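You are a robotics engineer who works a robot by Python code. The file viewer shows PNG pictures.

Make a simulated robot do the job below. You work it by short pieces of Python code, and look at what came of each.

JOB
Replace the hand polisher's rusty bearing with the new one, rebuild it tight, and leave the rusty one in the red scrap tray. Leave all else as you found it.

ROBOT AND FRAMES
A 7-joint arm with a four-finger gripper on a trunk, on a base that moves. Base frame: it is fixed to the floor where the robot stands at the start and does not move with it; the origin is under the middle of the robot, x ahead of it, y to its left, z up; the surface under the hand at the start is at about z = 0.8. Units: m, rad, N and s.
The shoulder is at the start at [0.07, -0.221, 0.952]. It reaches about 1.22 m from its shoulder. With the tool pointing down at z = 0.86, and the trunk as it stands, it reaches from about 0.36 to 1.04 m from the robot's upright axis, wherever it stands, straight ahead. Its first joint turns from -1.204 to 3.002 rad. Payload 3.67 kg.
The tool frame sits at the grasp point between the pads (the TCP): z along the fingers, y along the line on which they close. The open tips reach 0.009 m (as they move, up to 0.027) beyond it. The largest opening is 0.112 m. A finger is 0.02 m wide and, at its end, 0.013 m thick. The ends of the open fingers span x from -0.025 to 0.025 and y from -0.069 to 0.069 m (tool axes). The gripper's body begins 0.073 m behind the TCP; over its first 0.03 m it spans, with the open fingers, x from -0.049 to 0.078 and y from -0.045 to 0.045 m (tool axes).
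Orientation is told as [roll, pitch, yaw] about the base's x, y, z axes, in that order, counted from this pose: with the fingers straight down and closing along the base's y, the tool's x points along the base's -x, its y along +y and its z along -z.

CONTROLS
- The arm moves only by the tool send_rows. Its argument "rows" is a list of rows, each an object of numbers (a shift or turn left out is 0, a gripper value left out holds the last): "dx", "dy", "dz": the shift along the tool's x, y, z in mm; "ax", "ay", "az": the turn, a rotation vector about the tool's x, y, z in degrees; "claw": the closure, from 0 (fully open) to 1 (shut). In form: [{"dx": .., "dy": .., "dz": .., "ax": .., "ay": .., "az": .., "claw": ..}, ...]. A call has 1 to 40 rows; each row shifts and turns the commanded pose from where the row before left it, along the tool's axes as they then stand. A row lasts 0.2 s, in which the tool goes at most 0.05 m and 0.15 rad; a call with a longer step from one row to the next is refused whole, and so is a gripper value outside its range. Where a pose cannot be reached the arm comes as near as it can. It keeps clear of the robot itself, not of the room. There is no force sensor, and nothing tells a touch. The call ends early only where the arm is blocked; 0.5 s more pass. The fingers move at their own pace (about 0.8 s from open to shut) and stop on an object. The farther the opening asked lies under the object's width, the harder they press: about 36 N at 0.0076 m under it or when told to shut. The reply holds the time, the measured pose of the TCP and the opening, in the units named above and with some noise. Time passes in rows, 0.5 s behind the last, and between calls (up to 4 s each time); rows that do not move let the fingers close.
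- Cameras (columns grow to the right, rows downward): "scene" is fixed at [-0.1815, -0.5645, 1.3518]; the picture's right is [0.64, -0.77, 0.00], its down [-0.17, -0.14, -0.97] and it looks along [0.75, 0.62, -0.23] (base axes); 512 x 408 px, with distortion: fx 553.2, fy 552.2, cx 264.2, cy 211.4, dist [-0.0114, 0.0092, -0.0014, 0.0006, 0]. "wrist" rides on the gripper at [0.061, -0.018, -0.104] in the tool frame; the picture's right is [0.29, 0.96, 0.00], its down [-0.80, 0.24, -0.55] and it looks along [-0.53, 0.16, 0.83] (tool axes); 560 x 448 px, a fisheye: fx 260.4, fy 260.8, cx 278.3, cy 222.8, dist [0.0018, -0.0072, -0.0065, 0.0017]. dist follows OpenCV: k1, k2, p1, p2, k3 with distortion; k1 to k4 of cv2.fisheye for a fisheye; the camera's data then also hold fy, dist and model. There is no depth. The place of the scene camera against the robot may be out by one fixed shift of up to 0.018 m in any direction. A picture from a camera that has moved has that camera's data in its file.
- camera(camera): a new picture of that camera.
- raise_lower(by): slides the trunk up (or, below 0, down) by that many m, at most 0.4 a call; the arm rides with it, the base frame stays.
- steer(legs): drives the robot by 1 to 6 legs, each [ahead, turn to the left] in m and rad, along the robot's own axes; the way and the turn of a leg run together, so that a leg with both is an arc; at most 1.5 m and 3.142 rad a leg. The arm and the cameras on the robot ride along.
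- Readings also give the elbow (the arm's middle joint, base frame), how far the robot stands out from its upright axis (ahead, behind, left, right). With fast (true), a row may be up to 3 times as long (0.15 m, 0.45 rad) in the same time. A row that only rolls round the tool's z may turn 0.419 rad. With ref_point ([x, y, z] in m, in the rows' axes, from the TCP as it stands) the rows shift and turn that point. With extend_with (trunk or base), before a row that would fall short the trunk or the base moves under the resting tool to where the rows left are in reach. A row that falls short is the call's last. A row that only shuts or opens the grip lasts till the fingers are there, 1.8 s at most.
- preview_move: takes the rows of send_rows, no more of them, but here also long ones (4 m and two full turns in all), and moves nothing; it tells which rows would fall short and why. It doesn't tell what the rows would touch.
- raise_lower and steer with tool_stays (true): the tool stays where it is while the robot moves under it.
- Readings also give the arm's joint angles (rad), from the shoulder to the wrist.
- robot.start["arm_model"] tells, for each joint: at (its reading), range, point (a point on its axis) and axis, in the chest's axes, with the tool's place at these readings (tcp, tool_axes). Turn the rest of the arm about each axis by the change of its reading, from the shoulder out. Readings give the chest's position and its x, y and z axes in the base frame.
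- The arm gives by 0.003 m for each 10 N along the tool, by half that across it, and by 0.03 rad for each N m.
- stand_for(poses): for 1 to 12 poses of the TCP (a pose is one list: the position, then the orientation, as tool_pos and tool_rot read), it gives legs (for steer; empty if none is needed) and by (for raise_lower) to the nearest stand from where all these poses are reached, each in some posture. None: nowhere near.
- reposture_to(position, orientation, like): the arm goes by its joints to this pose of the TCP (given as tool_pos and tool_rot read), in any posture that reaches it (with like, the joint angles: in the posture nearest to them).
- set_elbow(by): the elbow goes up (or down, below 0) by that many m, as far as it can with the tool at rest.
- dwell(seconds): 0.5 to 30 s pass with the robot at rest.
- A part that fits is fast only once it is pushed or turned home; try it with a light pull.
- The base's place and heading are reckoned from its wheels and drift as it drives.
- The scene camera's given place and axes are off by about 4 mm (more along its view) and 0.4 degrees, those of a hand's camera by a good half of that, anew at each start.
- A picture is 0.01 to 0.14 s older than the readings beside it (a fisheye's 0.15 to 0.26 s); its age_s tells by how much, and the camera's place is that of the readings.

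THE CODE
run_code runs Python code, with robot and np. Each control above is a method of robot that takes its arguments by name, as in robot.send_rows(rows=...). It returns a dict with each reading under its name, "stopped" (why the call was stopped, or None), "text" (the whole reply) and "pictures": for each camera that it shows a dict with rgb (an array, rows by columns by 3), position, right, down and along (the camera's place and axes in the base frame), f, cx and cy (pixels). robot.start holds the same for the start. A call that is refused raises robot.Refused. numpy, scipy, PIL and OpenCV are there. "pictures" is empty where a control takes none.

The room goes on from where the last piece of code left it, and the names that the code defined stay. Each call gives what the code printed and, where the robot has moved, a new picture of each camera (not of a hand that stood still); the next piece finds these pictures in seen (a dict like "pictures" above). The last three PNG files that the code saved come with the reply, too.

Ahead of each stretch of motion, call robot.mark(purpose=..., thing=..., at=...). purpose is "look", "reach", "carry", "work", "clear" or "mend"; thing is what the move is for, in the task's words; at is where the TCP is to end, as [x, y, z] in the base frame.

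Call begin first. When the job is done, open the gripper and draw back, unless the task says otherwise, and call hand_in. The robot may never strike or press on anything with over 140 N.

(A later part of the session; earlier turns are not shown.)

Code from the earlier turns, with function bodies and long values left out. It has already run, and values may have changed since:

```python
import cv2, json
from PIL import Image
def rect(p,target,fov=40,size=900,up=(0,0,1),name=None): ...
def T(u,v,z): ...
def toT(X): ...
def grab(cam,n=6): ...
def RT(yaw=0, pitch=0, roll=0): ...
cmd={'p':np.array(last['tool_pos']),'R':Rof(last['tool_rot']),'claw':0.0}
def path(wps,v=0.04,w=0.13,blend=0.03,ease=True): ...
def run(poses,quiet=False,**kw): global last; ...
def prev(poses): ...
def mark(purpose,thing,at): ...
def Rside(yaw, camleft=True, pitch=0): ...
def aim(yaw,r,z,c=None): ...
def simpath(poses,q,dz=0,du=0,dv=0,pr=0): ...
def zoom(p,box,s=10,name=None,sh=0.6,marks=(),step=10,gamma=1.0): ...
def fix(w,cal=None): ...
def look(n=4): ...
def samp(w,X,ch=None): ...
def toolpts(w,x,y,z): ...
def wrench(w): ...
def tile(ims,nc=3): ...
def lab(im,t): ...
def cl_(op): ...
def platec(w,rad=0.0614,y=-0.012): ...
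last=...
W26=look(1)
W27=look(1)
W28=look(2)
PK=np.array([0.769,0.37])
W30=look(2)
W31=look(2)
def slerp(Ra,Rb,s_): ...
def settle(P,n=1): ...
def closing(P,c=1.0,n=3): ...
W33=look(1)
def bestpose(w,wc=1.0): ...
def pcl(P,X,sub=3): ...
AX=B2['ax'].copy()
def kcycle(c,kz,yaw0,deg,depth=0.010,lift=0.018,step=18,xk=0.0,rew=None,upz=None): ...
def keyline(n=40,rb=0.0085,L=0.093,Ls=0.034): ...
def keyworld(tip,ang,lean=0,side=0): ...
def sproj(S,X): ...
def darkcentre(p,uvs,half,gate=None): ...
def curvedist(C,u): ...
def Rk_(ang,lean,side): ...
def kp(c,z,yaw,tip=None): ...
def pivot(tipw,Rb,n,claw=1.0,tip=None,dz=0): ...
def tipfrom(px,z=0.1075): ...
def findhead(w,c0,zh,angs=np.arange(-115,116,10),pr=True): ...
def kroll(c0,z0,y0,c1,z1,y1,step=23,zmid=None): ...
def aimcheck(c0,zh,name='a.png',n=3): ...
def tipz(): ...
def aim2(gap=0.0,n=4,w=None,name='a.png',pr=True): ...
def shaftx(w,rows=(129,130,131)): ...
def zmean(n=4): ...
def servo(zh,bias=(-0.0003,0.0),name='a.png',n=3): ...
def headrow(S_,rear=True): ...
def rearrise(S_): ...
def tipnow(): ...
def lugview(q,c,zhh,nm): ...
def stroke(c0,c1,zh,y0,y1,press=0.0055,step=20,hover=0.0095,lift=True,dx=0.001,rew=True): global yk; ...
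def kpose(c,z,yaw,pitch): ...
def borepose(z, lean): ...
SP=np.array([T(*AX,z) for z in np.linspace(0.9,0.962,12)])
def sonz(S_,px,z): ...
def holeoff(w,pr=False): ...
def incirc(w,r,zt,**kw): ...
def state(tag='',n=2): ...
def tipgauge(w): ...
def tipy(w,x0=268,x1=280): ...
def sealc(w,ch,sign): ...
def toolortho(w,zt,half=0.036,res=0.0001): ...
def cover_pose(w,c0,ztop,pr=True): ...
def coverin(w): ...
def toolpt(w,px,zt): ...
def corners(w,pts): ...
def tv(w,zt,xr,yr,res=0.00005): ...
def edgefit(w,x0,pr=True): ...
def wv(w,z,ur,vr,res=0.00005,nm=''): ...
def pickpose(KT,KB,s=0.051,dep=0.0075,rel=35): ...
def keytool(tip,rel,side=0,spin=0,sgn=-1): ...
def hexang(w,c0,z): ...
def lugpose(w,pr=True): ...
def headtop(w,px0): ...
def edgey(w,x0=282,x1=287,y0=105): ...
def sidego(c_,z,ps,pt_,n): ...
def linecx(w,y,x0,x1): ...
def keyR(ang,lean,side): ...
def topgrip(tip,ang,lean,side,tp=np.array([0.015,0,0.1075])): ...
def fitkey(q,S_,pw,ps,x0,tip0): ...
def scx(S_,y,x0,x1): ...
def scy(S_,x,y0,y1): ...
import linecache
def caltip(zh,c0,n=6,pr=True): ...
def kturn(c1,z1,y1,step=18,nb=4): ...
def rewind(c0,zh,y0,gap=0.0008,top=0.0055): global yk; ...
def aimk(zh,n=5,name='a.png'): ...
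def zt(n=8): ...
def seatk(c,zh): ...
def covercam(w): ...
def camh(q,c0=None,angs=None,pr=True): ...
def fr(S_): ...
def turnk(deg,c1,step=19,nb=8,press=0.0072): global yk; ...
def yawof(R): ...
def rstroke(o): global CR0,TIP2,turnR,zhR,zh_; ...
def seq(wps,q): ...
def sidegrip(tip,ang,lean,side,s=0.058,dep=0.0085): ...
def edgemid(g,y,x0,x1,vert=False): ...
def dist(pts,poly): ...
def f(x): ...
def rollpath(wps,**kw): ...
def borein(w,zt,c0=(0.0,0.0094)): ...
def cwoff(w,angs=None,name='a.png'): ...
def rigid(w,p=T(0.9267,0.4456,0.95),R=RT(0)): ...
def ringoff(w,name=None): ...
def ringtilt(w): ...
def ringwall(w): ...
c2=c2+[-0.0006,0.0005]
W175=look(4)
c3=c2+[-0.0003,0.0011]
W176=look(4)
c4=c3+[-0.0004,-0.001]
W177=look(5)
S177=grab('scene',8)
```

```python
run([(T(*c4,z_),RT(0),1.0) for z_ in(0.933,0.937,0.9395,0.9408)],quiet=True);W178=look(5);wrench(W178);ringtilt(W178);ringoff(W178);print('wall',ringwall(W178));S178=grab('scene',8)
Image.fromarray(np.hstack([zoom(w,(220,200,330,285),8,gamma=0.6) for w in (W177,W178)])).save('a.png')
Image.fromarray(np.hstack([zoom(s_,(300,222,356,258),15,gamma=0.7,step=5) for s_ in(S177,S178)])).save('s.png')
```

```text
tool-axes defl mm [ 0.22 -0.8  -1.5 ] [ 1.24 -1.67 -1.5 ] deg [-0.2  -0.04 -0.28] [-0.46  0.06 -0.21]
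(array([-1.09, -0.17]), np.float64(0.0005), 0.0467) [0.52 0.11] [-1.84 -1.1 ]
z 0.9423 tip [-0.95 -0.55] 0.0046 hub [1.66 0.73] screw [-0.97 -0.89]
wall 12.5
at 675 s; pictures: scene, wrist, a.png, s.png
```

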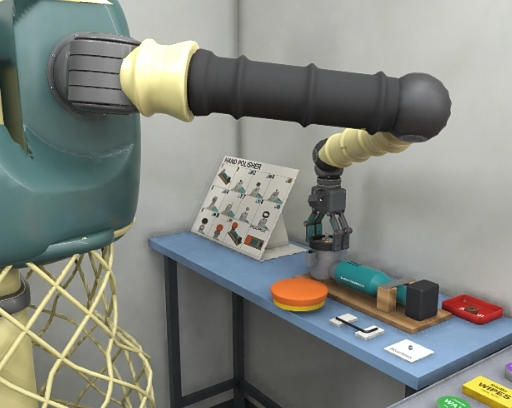

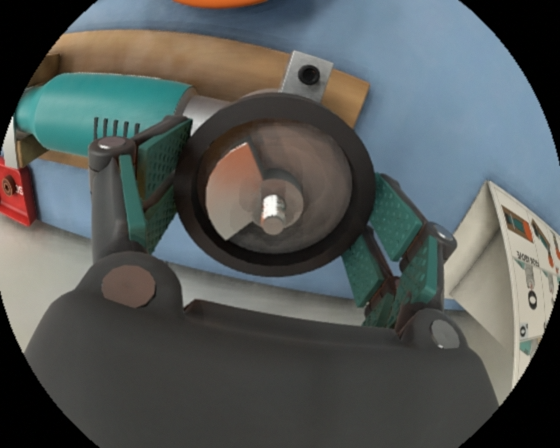

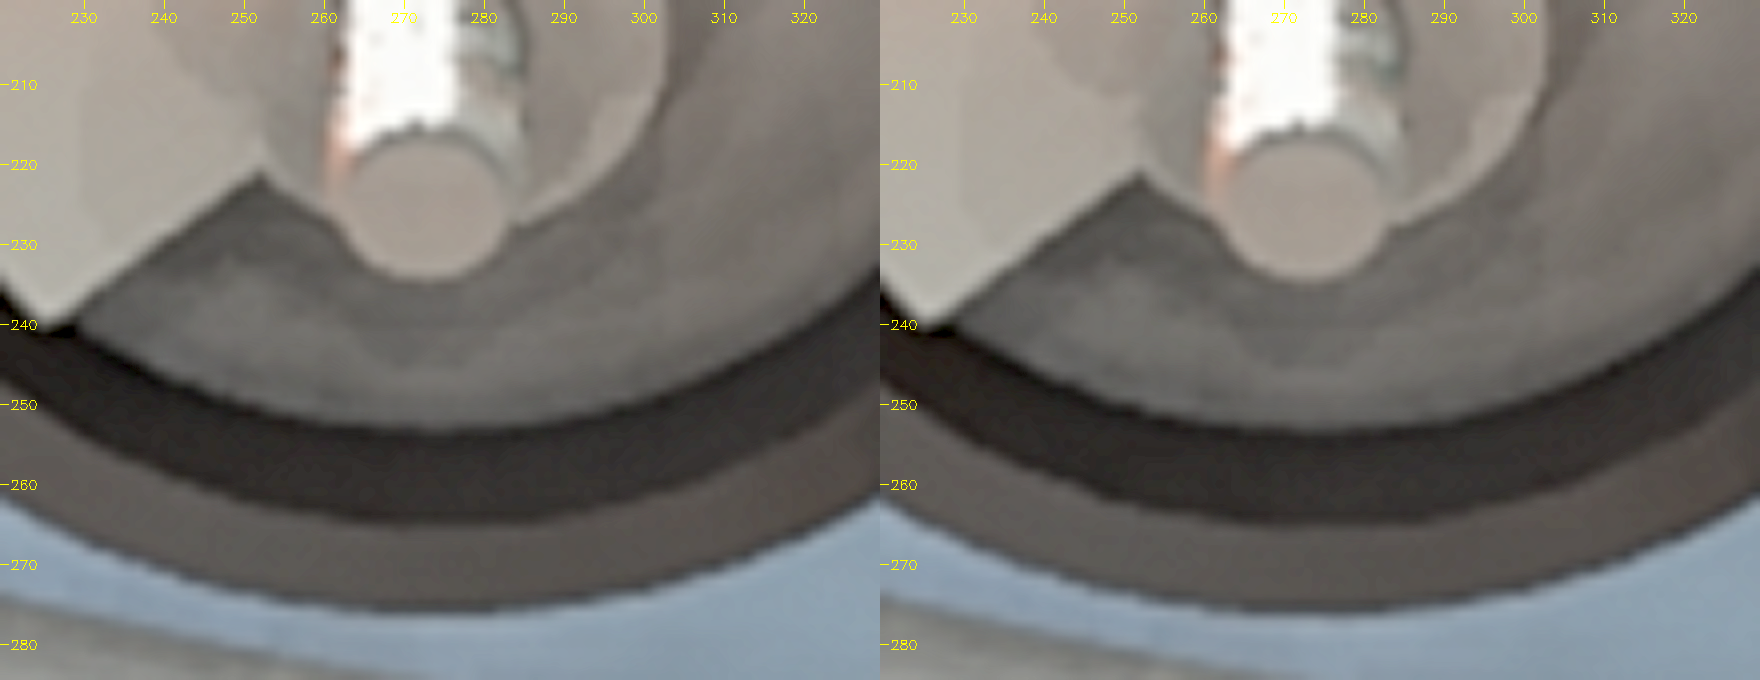

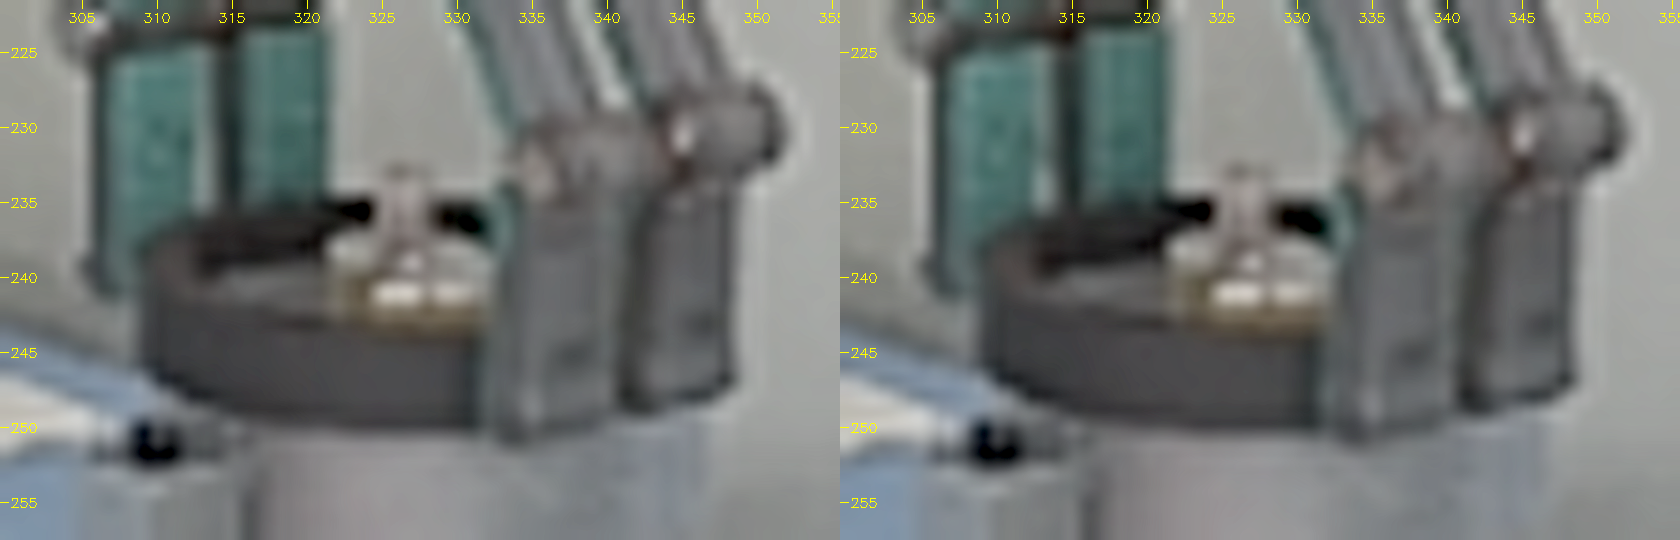

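```python
ims=[lab(rect(fix(globals()[n]),T(*AX,0.965),55,700)['rgb'],n) for n in('W25','W27','W28')]+[lab(rect(fix(W31),T(*PK,0.84),60,700)['rgb'],'W31')]
Image.fromarray(tile(ims,2)).save('a.png')
Image.fromarray(np.hstack([W27['rgb'],W28['rgb']])).save('b.png')
for n in('W25','W26','W27','W28','W29','W30','W31'):
    w=fix(globals()[n]);c=platec(w);print(n,toT(w['tp']),np.round(c,4),toT(w['tp']+w['tR']@[c[0],0,c[1]]))
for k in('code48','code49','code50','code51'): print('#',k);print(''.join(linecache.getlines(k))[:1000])
```

```text
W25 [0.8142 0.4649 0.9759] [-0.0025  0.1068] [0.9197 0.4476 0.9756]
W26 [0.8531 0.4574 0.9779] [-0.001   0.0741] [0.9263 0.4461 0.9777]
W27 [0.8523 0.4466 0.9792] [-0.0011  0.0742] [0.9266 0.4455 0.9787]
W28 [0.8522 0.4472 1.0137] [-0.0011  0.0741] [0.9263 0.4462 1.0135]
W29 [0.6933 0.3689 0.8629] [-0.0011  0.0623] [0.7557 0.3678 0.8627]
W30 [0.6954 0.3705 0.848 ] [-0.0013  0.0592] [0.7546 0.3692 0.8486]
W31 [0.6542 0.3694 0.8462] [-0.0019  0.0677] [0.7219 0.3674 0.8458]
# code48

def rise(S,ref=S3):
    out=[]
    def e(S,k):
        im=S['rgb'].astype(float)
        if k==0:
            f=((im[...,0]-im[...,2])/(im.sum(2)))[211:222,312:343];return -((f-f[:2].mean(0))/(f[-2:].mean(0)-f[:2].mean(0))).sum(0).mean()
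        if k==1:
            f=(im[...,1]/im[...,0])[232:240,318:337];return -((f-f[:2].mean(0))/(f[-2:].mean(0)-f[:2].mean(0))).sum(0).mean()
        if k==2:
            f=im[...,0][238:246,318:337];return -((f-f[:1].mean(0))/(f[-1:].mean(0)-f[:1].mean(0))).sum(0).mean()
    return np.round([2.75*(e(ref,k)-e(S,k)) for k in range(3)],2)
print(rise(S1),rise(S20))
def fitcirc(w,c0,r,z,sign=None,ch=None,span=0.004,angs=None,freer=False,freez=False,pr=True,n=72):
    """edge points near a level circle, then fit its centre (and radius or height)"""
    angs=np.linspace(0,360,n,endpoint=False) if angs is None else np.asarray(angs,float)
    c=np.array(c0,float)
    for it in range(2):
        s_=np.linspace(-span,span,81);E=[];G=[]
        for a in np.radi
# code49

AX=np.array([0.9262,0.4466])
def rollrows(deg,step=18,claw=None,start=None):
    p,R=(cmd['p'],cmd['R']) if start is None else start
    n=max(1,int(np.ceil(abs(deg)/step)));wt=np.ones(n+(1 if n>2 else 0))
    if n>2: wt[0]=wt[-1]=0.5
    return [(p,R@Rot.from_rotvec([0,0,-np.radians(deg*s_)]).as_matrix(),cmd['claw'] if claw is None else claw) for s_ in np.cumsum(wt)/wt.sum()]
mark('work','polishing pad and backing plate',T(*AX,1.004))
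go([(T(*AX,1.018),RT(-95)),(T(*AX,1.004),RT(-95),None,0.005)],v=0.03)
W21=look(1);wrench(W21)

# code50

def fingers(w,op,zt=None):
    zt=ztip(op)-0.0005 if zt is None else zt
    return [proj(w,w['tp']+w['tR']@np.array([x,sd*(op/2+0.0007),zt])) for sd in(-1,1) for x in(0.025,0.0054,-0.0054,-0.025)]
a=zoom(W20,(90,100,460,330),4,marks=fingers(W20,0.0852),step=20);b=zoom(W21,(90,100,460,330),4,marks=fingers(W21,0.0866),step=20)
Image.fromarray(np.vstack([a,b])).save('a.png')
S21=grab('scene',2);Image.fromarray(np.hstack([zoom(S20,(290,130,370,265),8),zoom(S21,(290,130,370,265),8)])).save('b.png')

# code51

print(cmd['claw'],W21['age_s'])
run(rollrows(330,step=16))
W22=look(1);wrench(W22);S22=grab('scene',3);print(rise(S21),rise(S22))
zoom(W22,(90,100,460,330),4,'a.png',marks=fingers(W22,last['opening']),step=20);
at 675 s; pictures: a.png, b.png
```

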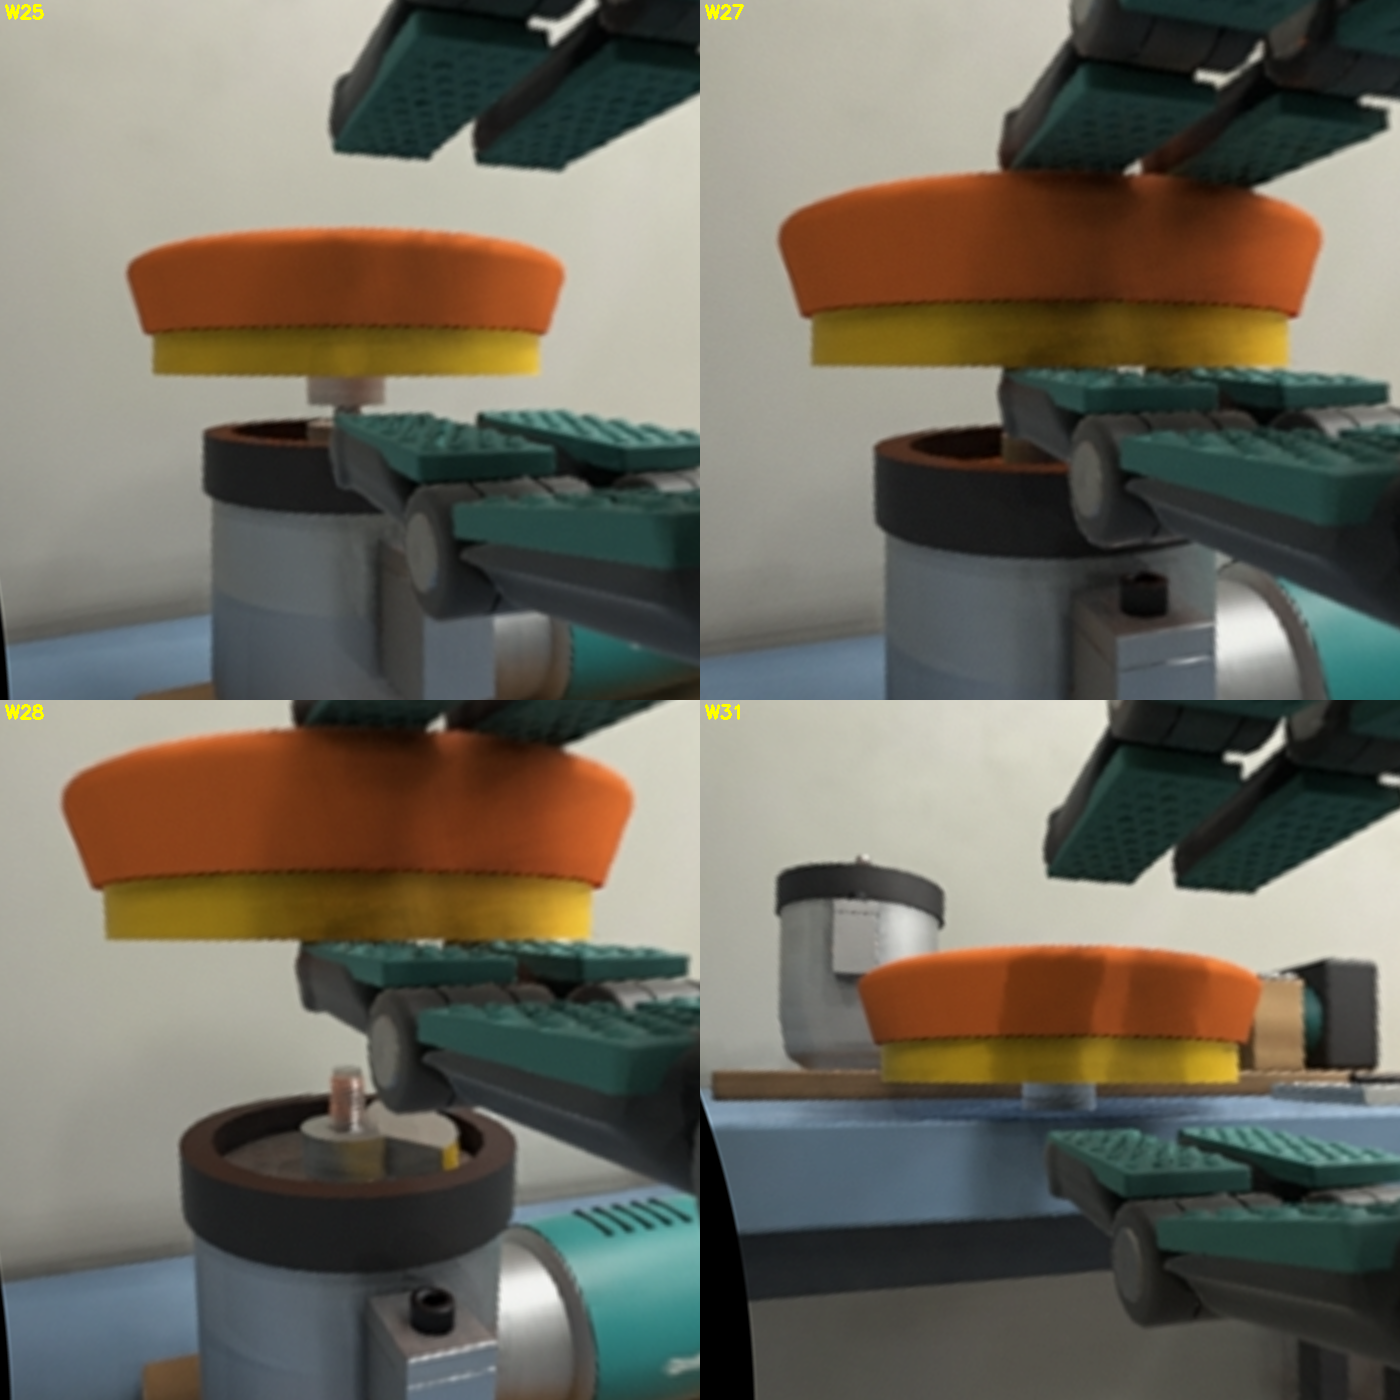

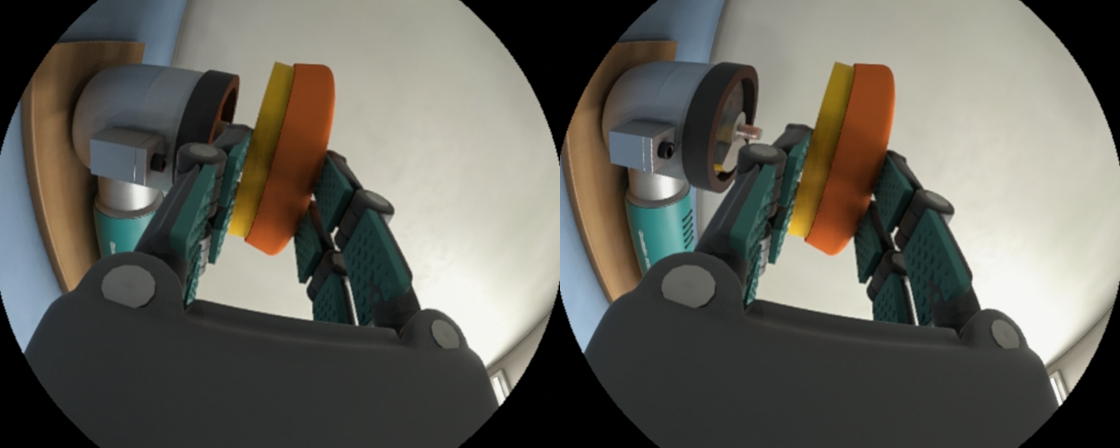

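```python
p0=T(*c4,0.9398)
P0=[(p0,RT(0),1.0),(p0,RT(0),0.0),(p0,RT(0),0.0),(p0,RT(0),0.0)]
sv=dict(cmd);cmd.update(p=p0,claw=0.0)
pa=aim(0,0.115,0.8472,PK)
P=path([(T(*c4,0.985),RT(0),0.0,0.018),(T(0.90,0.443,1.012),slerp(Rside(0),RT(0),0.87),0.0,0.03),(T(0.79,0.41,0.975),slerp(Rside(0),RT(0),0.28),cl_(0.07)),(T(0.66,0.372,0.915),Rside(0),cl_(0.056)),(T(0.645,0.37,0.865),Rside(0),None,0.025),(pa,Rside(0),None,0.012)],v=0.035,blend=0.02)
PKp=np.array([T(PK[0]+r_*np.cos(a_),PK[1]+r_*np.sin(a_),z_) for z_ in(0.832,0.85,0.866) for r_ in(0,0.03,0.066) for a_ in np.linspace(0,6.28,40)])
cls=pcl(P,PKp),pcl(P,SP);cmd.update(sv);print(cls);r=prev(P0+P);Q,e_=simpath(P,np.array(last['joint angles']),pr=5)
if 'every row' in r['text'] and min(cls[0])>=8 and min(cls[1])>=8:
    mark('clear','black ring',T(*c4,0.985));run(P0,quiet=True)
    mark('reach','backing plate with pad',aim(0,0.075,0.8472,PK))
    run(settle(P,2));W179=look(4);S179=grab('scene',8)
    Image.fromarray(np.hstack([lab(rect(w,T(*PK,0.84),60,800)['rgb'],n) for w,n in((fix(W31),'then'),(W179,'now'))])).save('a.png')
    Image.fromarray(np.hstack([zoom(s_,(300,222,356,258),15,gamma=0.7,step=5) for s_ in(S178,S179)])).save('s.png')
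```

```text
([96, 104, 117, 126, 123, 114, 102, 90, 81, 73, 67, 61, 57, 53, 51, 42, 29, 21, 13, 11, 22, 28, 27, 25], [33, 44, 54, 57, 62, 68, 65, 62, 61, 62, 66, 72, 81, 92, 104, 121, 148, 177, 206, 233, 250, 257, 255, 252])
every row is in reach
0 [ 1.47  0.73  1.32  1.9   1.39  1.3  -1.93] 0.0 elb [0.73 0.03 1.31] wr [0.93 0.45 1.17]
5 [ 1.46  0.91  1.4   2.16  1.18  1.15 -1.6 ] 0.0 elb [ 0.67 -0.04  1.31] wr [0.84 0.4  1.22]
10 [ 1.11  1.11  1.5   2.41  0.33  0.97 -0.88] 0.0 elb [ 0.56 -0.1   1.24] wr [0.69 0.35 1.14]
15 [ 0.64  1.12  1.54  2.46 -0.7   1.18 -0.14] 0.0 elb [ 0.48 -0.11  1.15] wr [0.56 0.35 1.03]
20 [ 0.32  1.01  1.45  2.28 -1.34  1.56  0.31] 0.0 elb [ 0.42 -0.08  1.06] wr [0.43 0.37 0.88]
23 [ 0.31  0.98  1.45  2.2  -1.35  1.56  0.37] 0.0 elb [ 0.42 -0.07  1.05] wr [0.43 0.37 0.85]
t 681.0 stop None T [0.653  0.3669 0.8519] ypr [-89.6   0.1  90.1] err mm [-1.  -3.1  4.7] deg [-0.1 -0.1  0.4] open 0.0555 q [0.332, 0.997, 1.431, 2.217, -1.347, 1.562, 0.361] trunk [-0.8, 0.04]
at 681 s; pictures: scene, wrist, a.png, s.png
```

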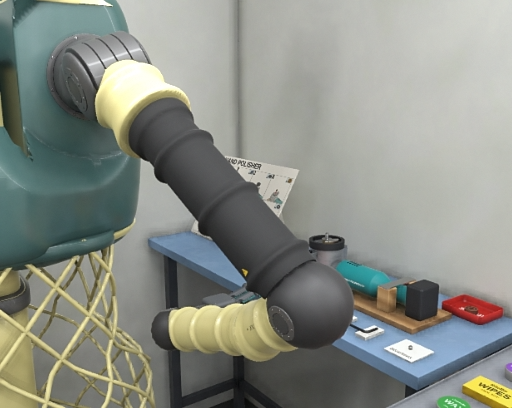

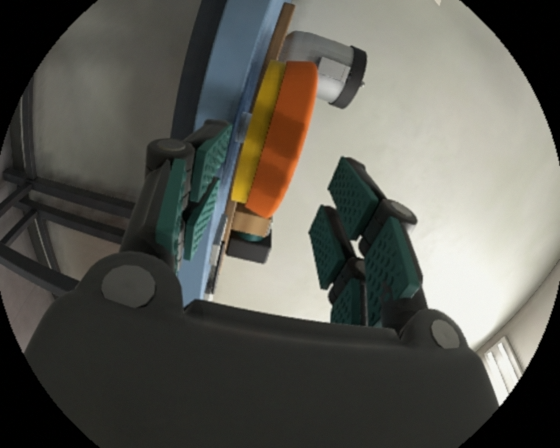

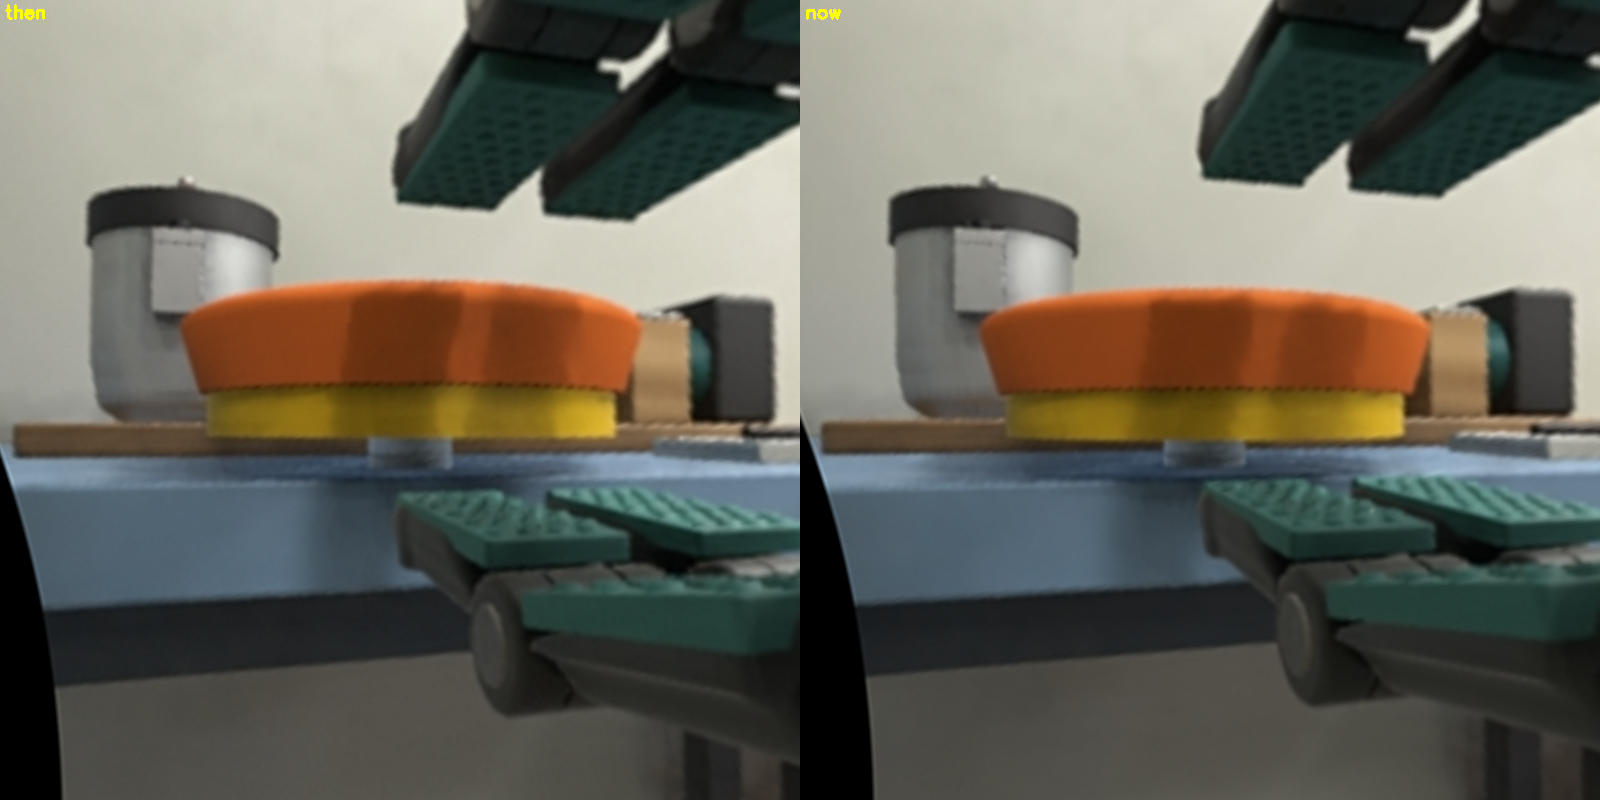

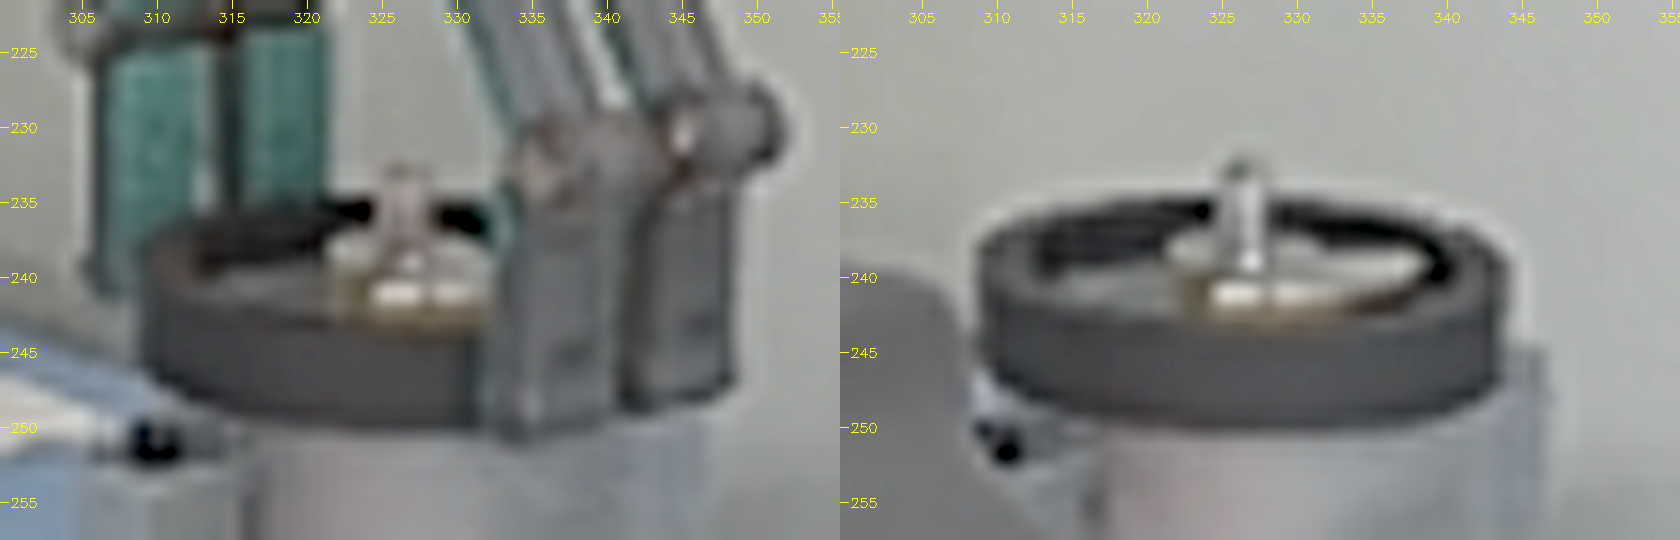

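```python
def silh(w,zt,xr=((0.03,0.10),(-0.04,-0.13)),zd=0.075,rad=0.0614,ch='yellow'):
    """centre of the plate in the tool frame from its two side edges; zt: tool y of the yellow band"""
    o=w['tR'].T@(w['position']-w['tp']);out=[]
    for a,b in xr:
        xs=np.linspace(a,b,700);g=np.mean([samp(w,toolpts(w,xs,np.full_like(xs,zt+dy),np.full_like(xs,zd))) for dy in(-0.001,0,0.001)],0)
        k=(g[:,1]-g[:,2])/(g.sum(1)+10);d=np.gradient(cv2.GaussianBlur(k.reshape(-1,1),(0,0),4).ravel());i=np.argmin(d);m=(np.abs(np.arange(700)-i)<14)&(d<0.4*d[i]);out.append((xs[m]*d[m]).sum()/d[m].sum())
    d=[np.array([x-o[0],zd-o[2]]) for x in out];d=[v/np.linalg.norm(v) for v in d]
    m=d[0]+d[1];m/=np.linalg.norm(m);h=np.arccos(d[0]@m);return np.array([o[0],o[2]])+m*rad/np.sin(h),np.round(out,4)
for n,zt,zd in(('W27',-0.0125,0.075),('W28',-0.0125,0.075),('W29',-0.0125,0.075),('W30',-0.0125,0.075),('W179',-0.0145,0.115)):
    w=fix(globals()[n]) if n!='W179' else W179;c,o_=silh(w,zt,zd=zd);print(n,np.round(c,4),o_,toT(w['tp']+w['tR']@[c[0],0,c[1]]))
q=bestpose(W179,0)
xs=np.linspace(-0.11,0.10,1050);ys=np.linspace(0.035,-0.045,400);X,Y=np.meshgrid(xs[::-1],ys)
im=samp(W179,toolpts(W179,X.ravel(),Y.ravel(),np.full(X.size,0.115))).reshape(400,1050,3).astype(np.uint8)
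for y in np.arange(-0.04,0.031,0.01): cv2.putText(im,'%.0f'%(y*1000),(2,int((0.035-y)/0.0002)+4),0,0.4,(255,0,255),1);cv2.line(im,(30,int((0.035-y)/0.0002)),(60,int((0.035-y)/0.0002)),(255,0,255),1)
Image.fromarray(im).save('a.png')
```

```text
W27 [-0.0013  0.0752] [ 0.0601 -0.0788] [0.9275 0.4453 0.9787]
W28 [-0.0014  0.0751] [ 0.0601 -0.0788] [0.9273 0.4459 1.0135]
W29 [-0.0012  0.0732] [ 0.0602 -0.0806] [0.7665 0.3677 0.8626]
W30 [-0.0014  0.0598] [ 0.0603 -0.0961] [0.7551 0.3691 0.8486]
W179 [0.0005 0.1127] [ 0.0619 -0.0725] [0.7663 0.3682 0.8511]
at 681 s; pictures: a.png
```

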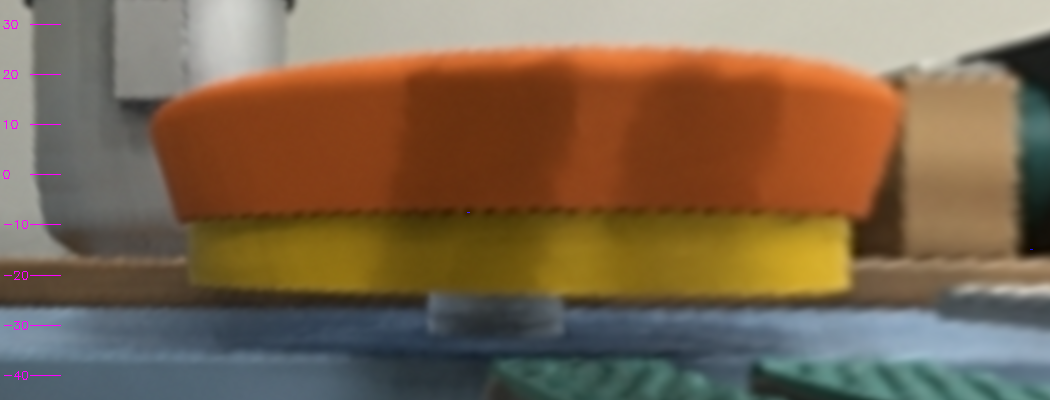

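```python
pk=cmd['p']+T(0.0405,0.0012,-0.004)
run(settle(path([(cmd['p']+T(0.012,0.0006,-0.0035),Rside(0),None,0.012),(pk,Rside(0),None,0.012)],blend=0.004),1));W180=look(4)
def sideview(w,zd=0.075,name=None,y0=0.035,y1=-0.045):
    xs=np.linspace(-0.11,0.10,1050);ys=np.linspace(y0,y1,int((y0-y1)/0.0002));X,Y=np.meshgrid(xs[::-1],ys)
    im=np.ascontiguousarray(samp(w,toolpts(w,X.ravel(),Y.ravel(),np.full(X.size,zd))).reshape(len(ys),1050,3).astype(np.uint8))
    for y in np.arange(np.ceil(y1*100)/100,y0,0.01): cv2.putText(im,'%.0f'%(y*1000),(2,int((y0-y)/0.0002)+4),0,0.4,(255,0,255),1);cv2.line(im,(30,int((y0-y)/0.0002)),(60,int((y0-y)/0.0002)),(255,0,255),1)
    if name: Image.fromarray(im).save(name)
    return im
Image.fromarray(np.vstack([sideview(fix(W30)),sideview(W180)])).save('a.png')
```

```text
t 682.3 stop None T [0.6921 0.3682 0.8463] ypr [-89.6   0.1  90.1] err mm [-2.4 -3.   3.1] deg [-0.1 -0.1  0.4] open 0.0555 q [0.389, 0.983, 1.447, 2.183, -1.281, 1.525, 0.375] trunk [-0.8, 0.04]
at 682 s; pictures: scene, wrist, a.png
```

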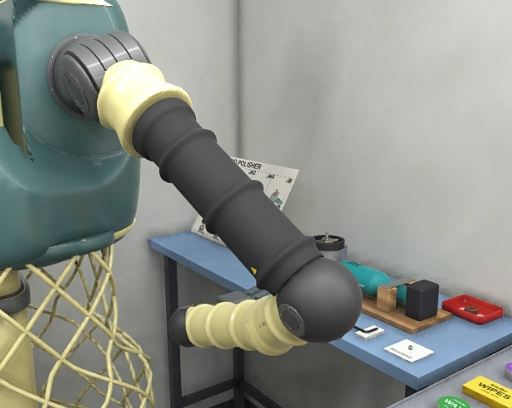

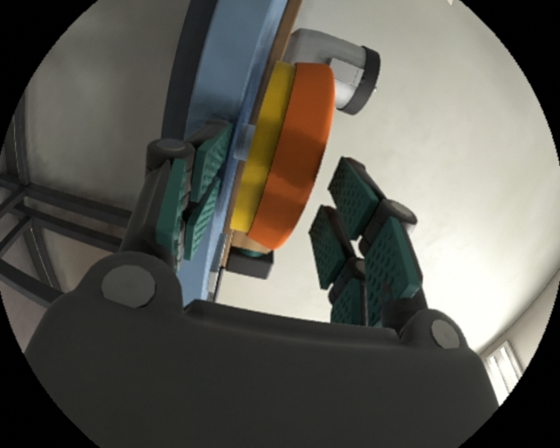

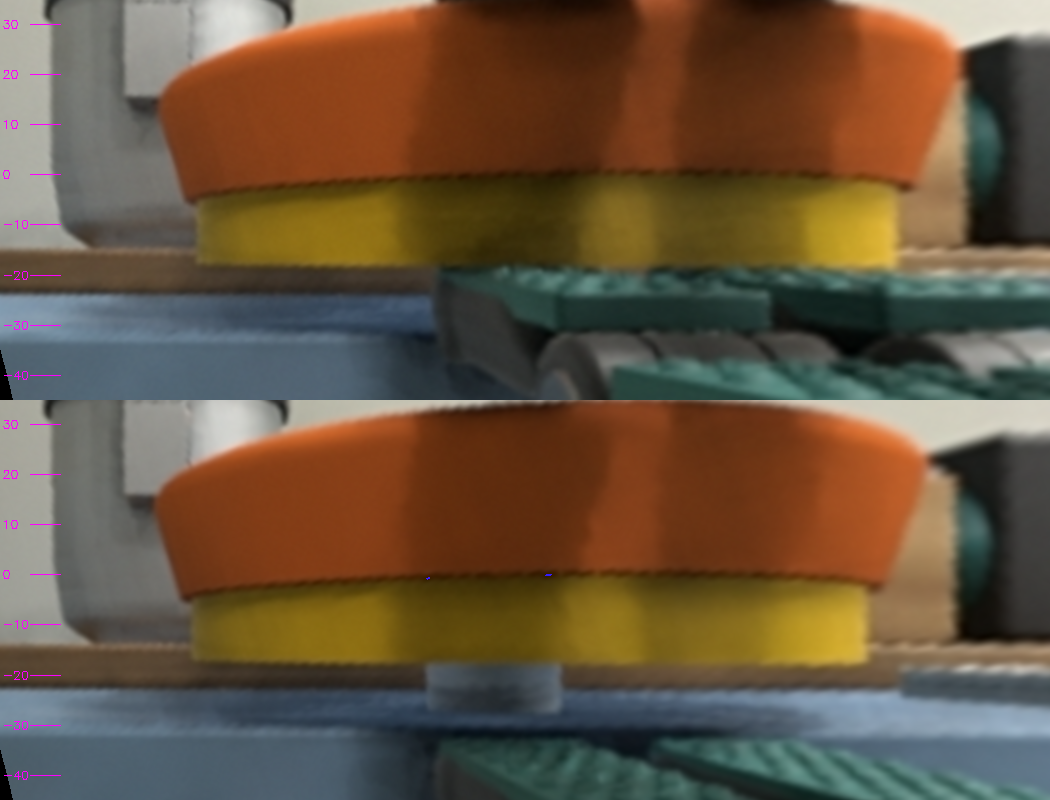

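```python
def centre2(w,xl,xr,zd=0.075,rad=0.0614):
    o=w['tR'].T@(w['position']-w['tp']);d=[np.array([x-o[0],zd-o[2]]) for x in (xl,xr)];d=[v/np.linalg.norm(v) for v in d]
    m=d[0]+d[1];m/=np.linalg.norm(m);h=np.arccos(d[0]@m);return np.array([o[0],o[2]])+m*rad/np.sin(h)
print(centre2(W180,0.0614,-0.0734),centre2(W180,0.0604,-0.0794))
pk=cmd['p']+T(0.004,0.001,0.0005)
run(closing([((cmd['p']+pk)/2,Rside(0),cmd['claw']),(pk,Rside(0),cmd['claw'])],n=4));W181=look(3);wrench(W181)
Image.fromarray(np.vstack([sideview(fix(W30)),sideview(W181)])).save('a.png')
```

```text
[0.0001 0.079 ] [-0.001   0.0741]
t 688.7 stop None T [0.6981 0.369  0.8466] ypr [-89.6  -0.   90. ] err mm [-0.4 -3.2  2.9] deg [ 0.  -0.   0.4] open 0.0354 q [0.384, 0.981, 1.466, 2.18, -1.276, 1.511, 0.374] trunk [-0.8, 0.04]
tool-axes defl mm [-3.41  3.1  -0.07] [-3.24  2.9  -0.4 ] deg [ 0.09  0.29 -0.09] [-0.01  0.42  0.  ]
at 690 s; pictures: scene, wrist, a.png
```

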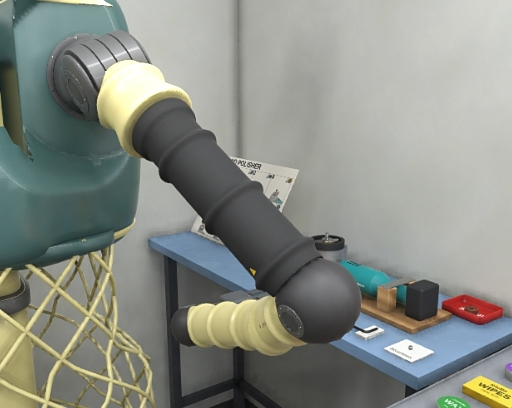

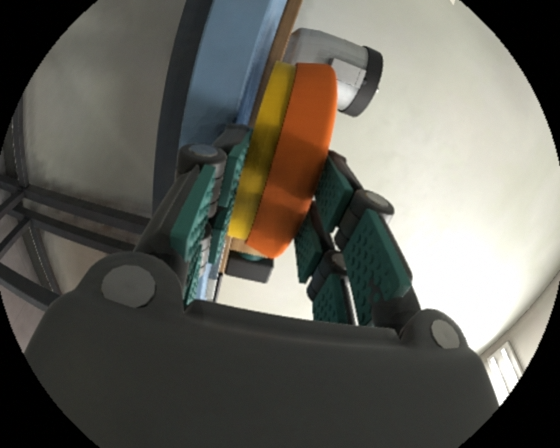

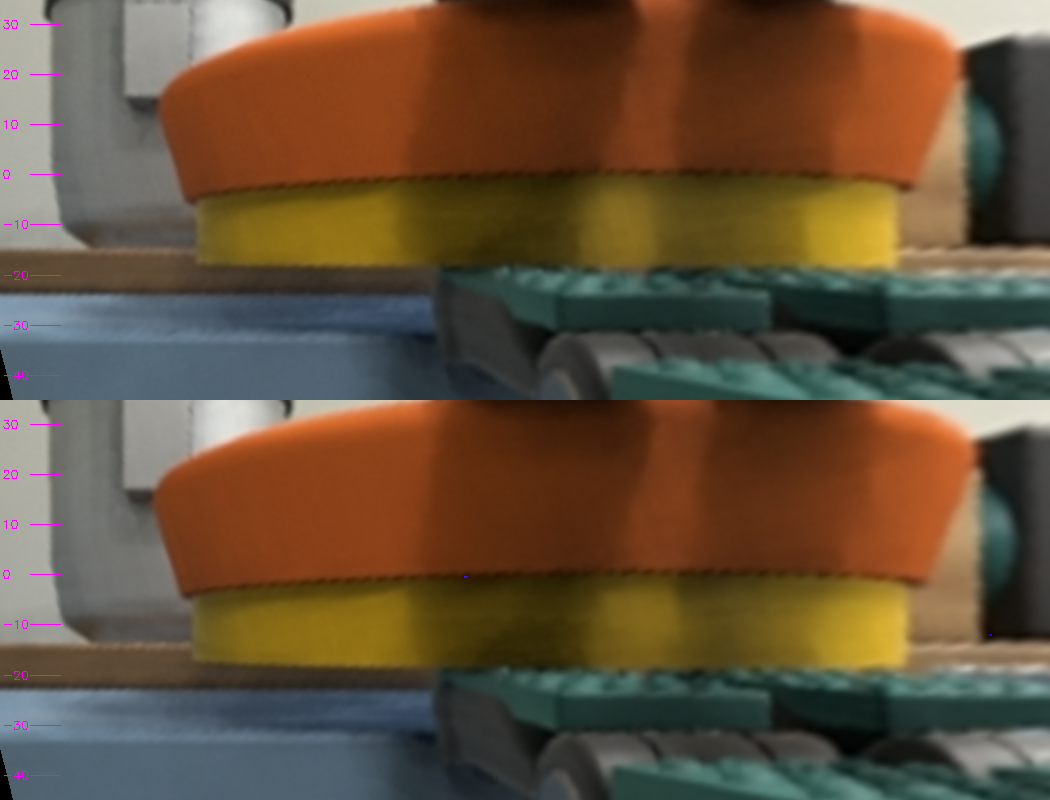

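```python
cp=centre2(W181,0.0614,-0.0816);print(cp)
def ppose(c,z,yaw=0,cp_=None):
    cp_=cp if cp_ is None else cp_;R=Rside(yaw);return T(c[0],c[1],z)-R@np.array([cp_[0],0,cp_[1]]),R
cpl=np.array([0.9275,0.4478]);p0=cmd['p']
P=path([(p0+[0,0,0.035],Rside(0),1.0,0.014),(T(0.715,0.38,0.95),Rside(0)),(T(0.775,0.412,1.002),Rside(0)),ppose(cpl,1.008)+(1.0,0.025),ppose(cpl,0.997)+(1.0,0.008)],v=0.032,blend=0.015)
print([toT(p+R@[cp[0],-0.0272,cp[1]]).round(3).tolist() for p,R,c_ in P]);r=prev(P)
if 'every row' in r['text']:
    mark('carry','backing plate with pad',ppose(cpl,0.977)[0])
    run(settle(P,2));W182=look(5);S182=grab('scene',10)
    Image.fromarray(np.vstack([sideview(fix(W28),y0=0.0,y1=-0.11),sideview(W182,y0=0.0,y1=-0.11)])).save('a.png')
    zoom(S182,(290,195,365,262),14,'s.png',gamma=0.8);
```

```text
[-0.0001  0.0708]
[[0.769, 0.372, 0.823], [0.769, 0.372, 0.837], [0.77, 0.372, 0.85], [0.775, 0.375, 0.878], [0.782, 0.378, 0.907], [0.796, 0.385, 0.932], [0.818, 0.397, 0.95], [0.839, 0.408, 0.969], [0.861, 0.418, 0.976], [0.883, 0.428, 0.977], [0.904, 0.438, 0.979], [0.926, 0.447, 0.98], [0.928, 0.448, 0.974], [0.928, 0.448, 0.97]]
every row is in reach
t 696.0 stop None T [0.856  0.4457 0.9991] ypr [-89.6   0.1  89.7] err mm [-0.6 -2.3  2.1] deg [-0.1  0.3  0.4] open 0.0354 q [0.648, 0.862, 1.656, 2.293, -0.862, 1.431, 0.07] trunk [-0.8, 0.04]
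at 704 s; pictures: scene, wrist, a.png, s.png
```

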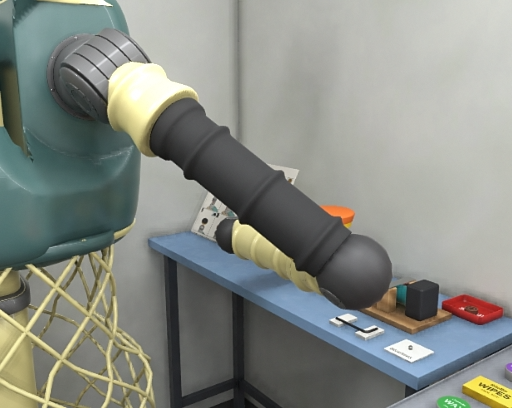

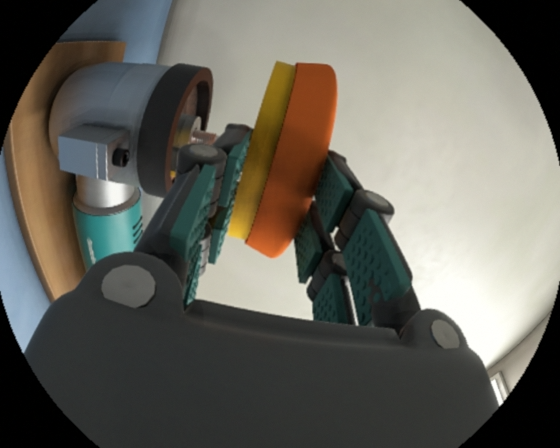

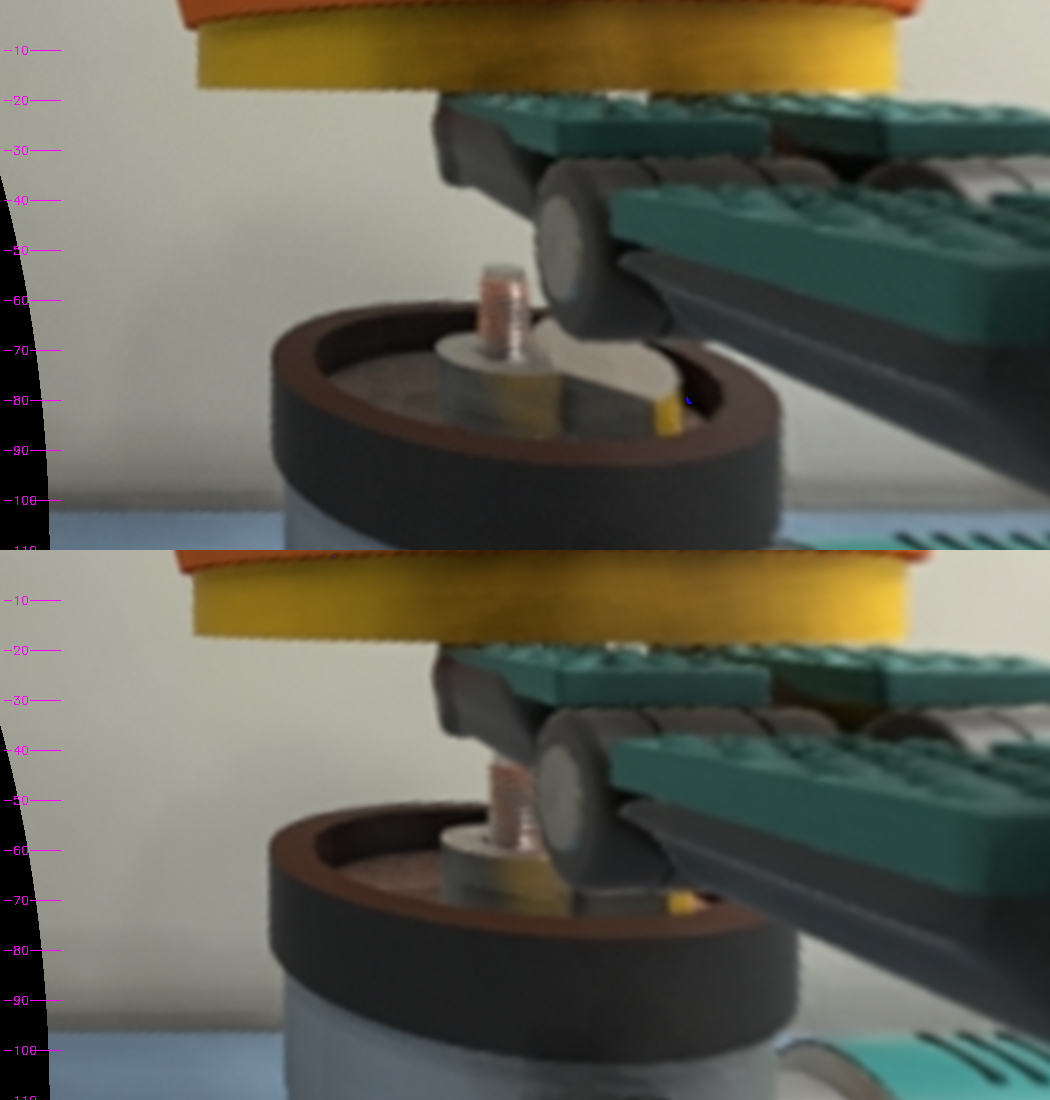

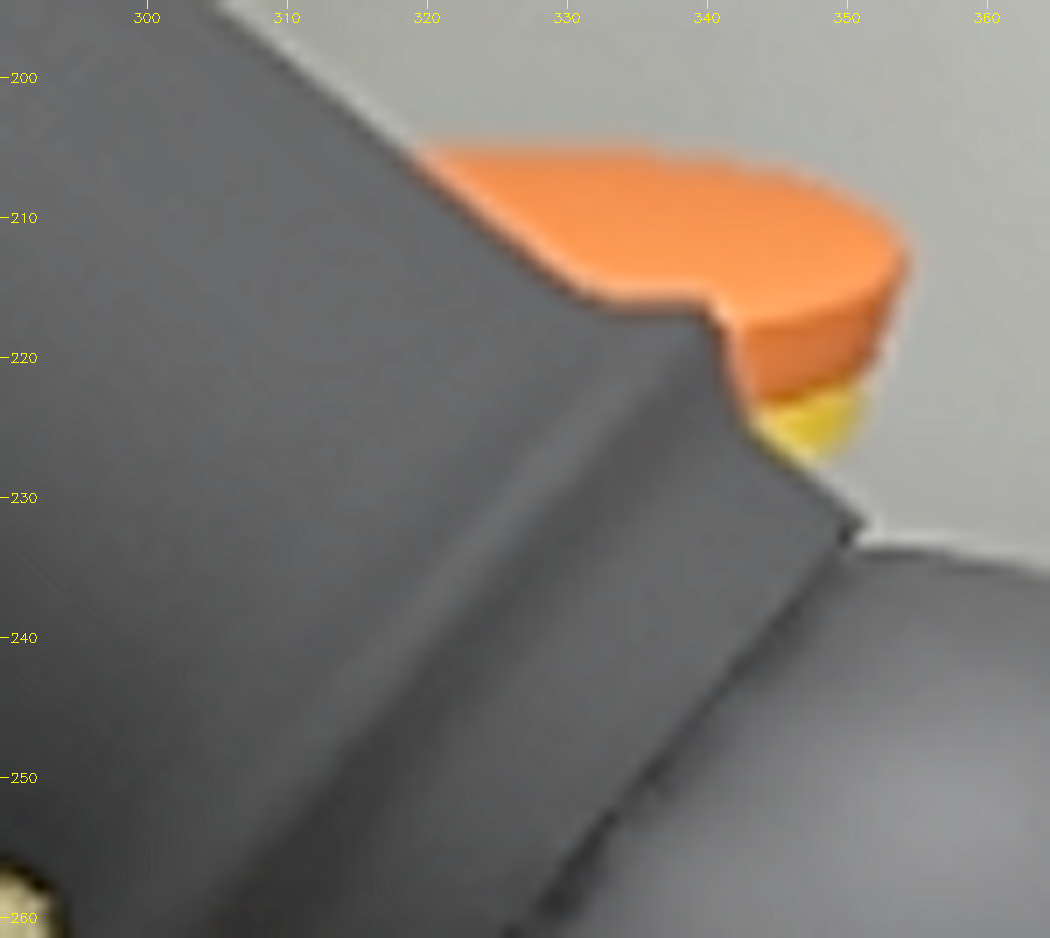

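```python
def edge1(w,y,xa,xb,kind,zd=0.075):
    xs=np.linspace(xa,xb,241);g=np.mean([samp(w,toolpts(w,xs,np.full_like(xs,y+dy),np.full_like(xs,zd))) for dy in np.linspace(-0.0025,0.0025,11)],0)
    k=g[:,2] if kind=='y' else g.mean(1);lo,hi=k[:30].mean(),k[-30:].mean();f=np.clip((k-lo)/(hi-lo),0,1);return xb-(xb-xa)*f.mean()
def coax(w,ylft,yrgt,guess=(0.0,0.0)):
    pl=[edge1(w,-0.0115,0.056,0.066,'y'),edge1(w,-0.011,-0.075+guess[0],-0.085+guess[0],'y')]
    rg=[edge1(w,ylft,0.041,0.051,'k'),edge1(w,yrgt,-0.051+guess[1],-0.061+guess[1],'k')]
    a=centre2(w,*pl);b=centre2(w,*rg,rad=0.0467);print('plate',np.round(a,4),'ring',np.round(b,4),'ring-plate mm (tool x,z)',np.round((b-a)*1000,2),np.round(pl+rg,4));return a,b
a28,b28=coax(fix(W28),-0.081,-0.094,(0.0007,0))
a,b=coax(W182,-0.069,-0.083,(-0.0018,-0.0035))
w=fix(W27);print('W27 left edges',edge1(w,-0.0115,0.056,0.066,'y'),edge1(w,-0.049,0.041,0.051,'k'))
Image.fromarray(np.vstack([sideview(fix(W27),y0=0.0,y1=-0.09),sideview(fix(W26),y0=0.0,y1=-0.09)])).save('a.png')
```

```text
plate [-0.0012  0.0749] ring [-0.0014  0.0761] ring-plate mm (tool x,z) [-0.22  1.28] [ 0.0602 -0.0789  0.0455 -0.0562]
plate [-0.0004  0.0718] ring [-0.0006  0.0706] ring-plate mm (tool x,z) [-0.2  -1.21] [ 0.0611 -0.081   0.0459 -0.0596]
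W27 left edges 0.06026528173247521 0.045224703787806526
at 704 s; pictures: a.png
```

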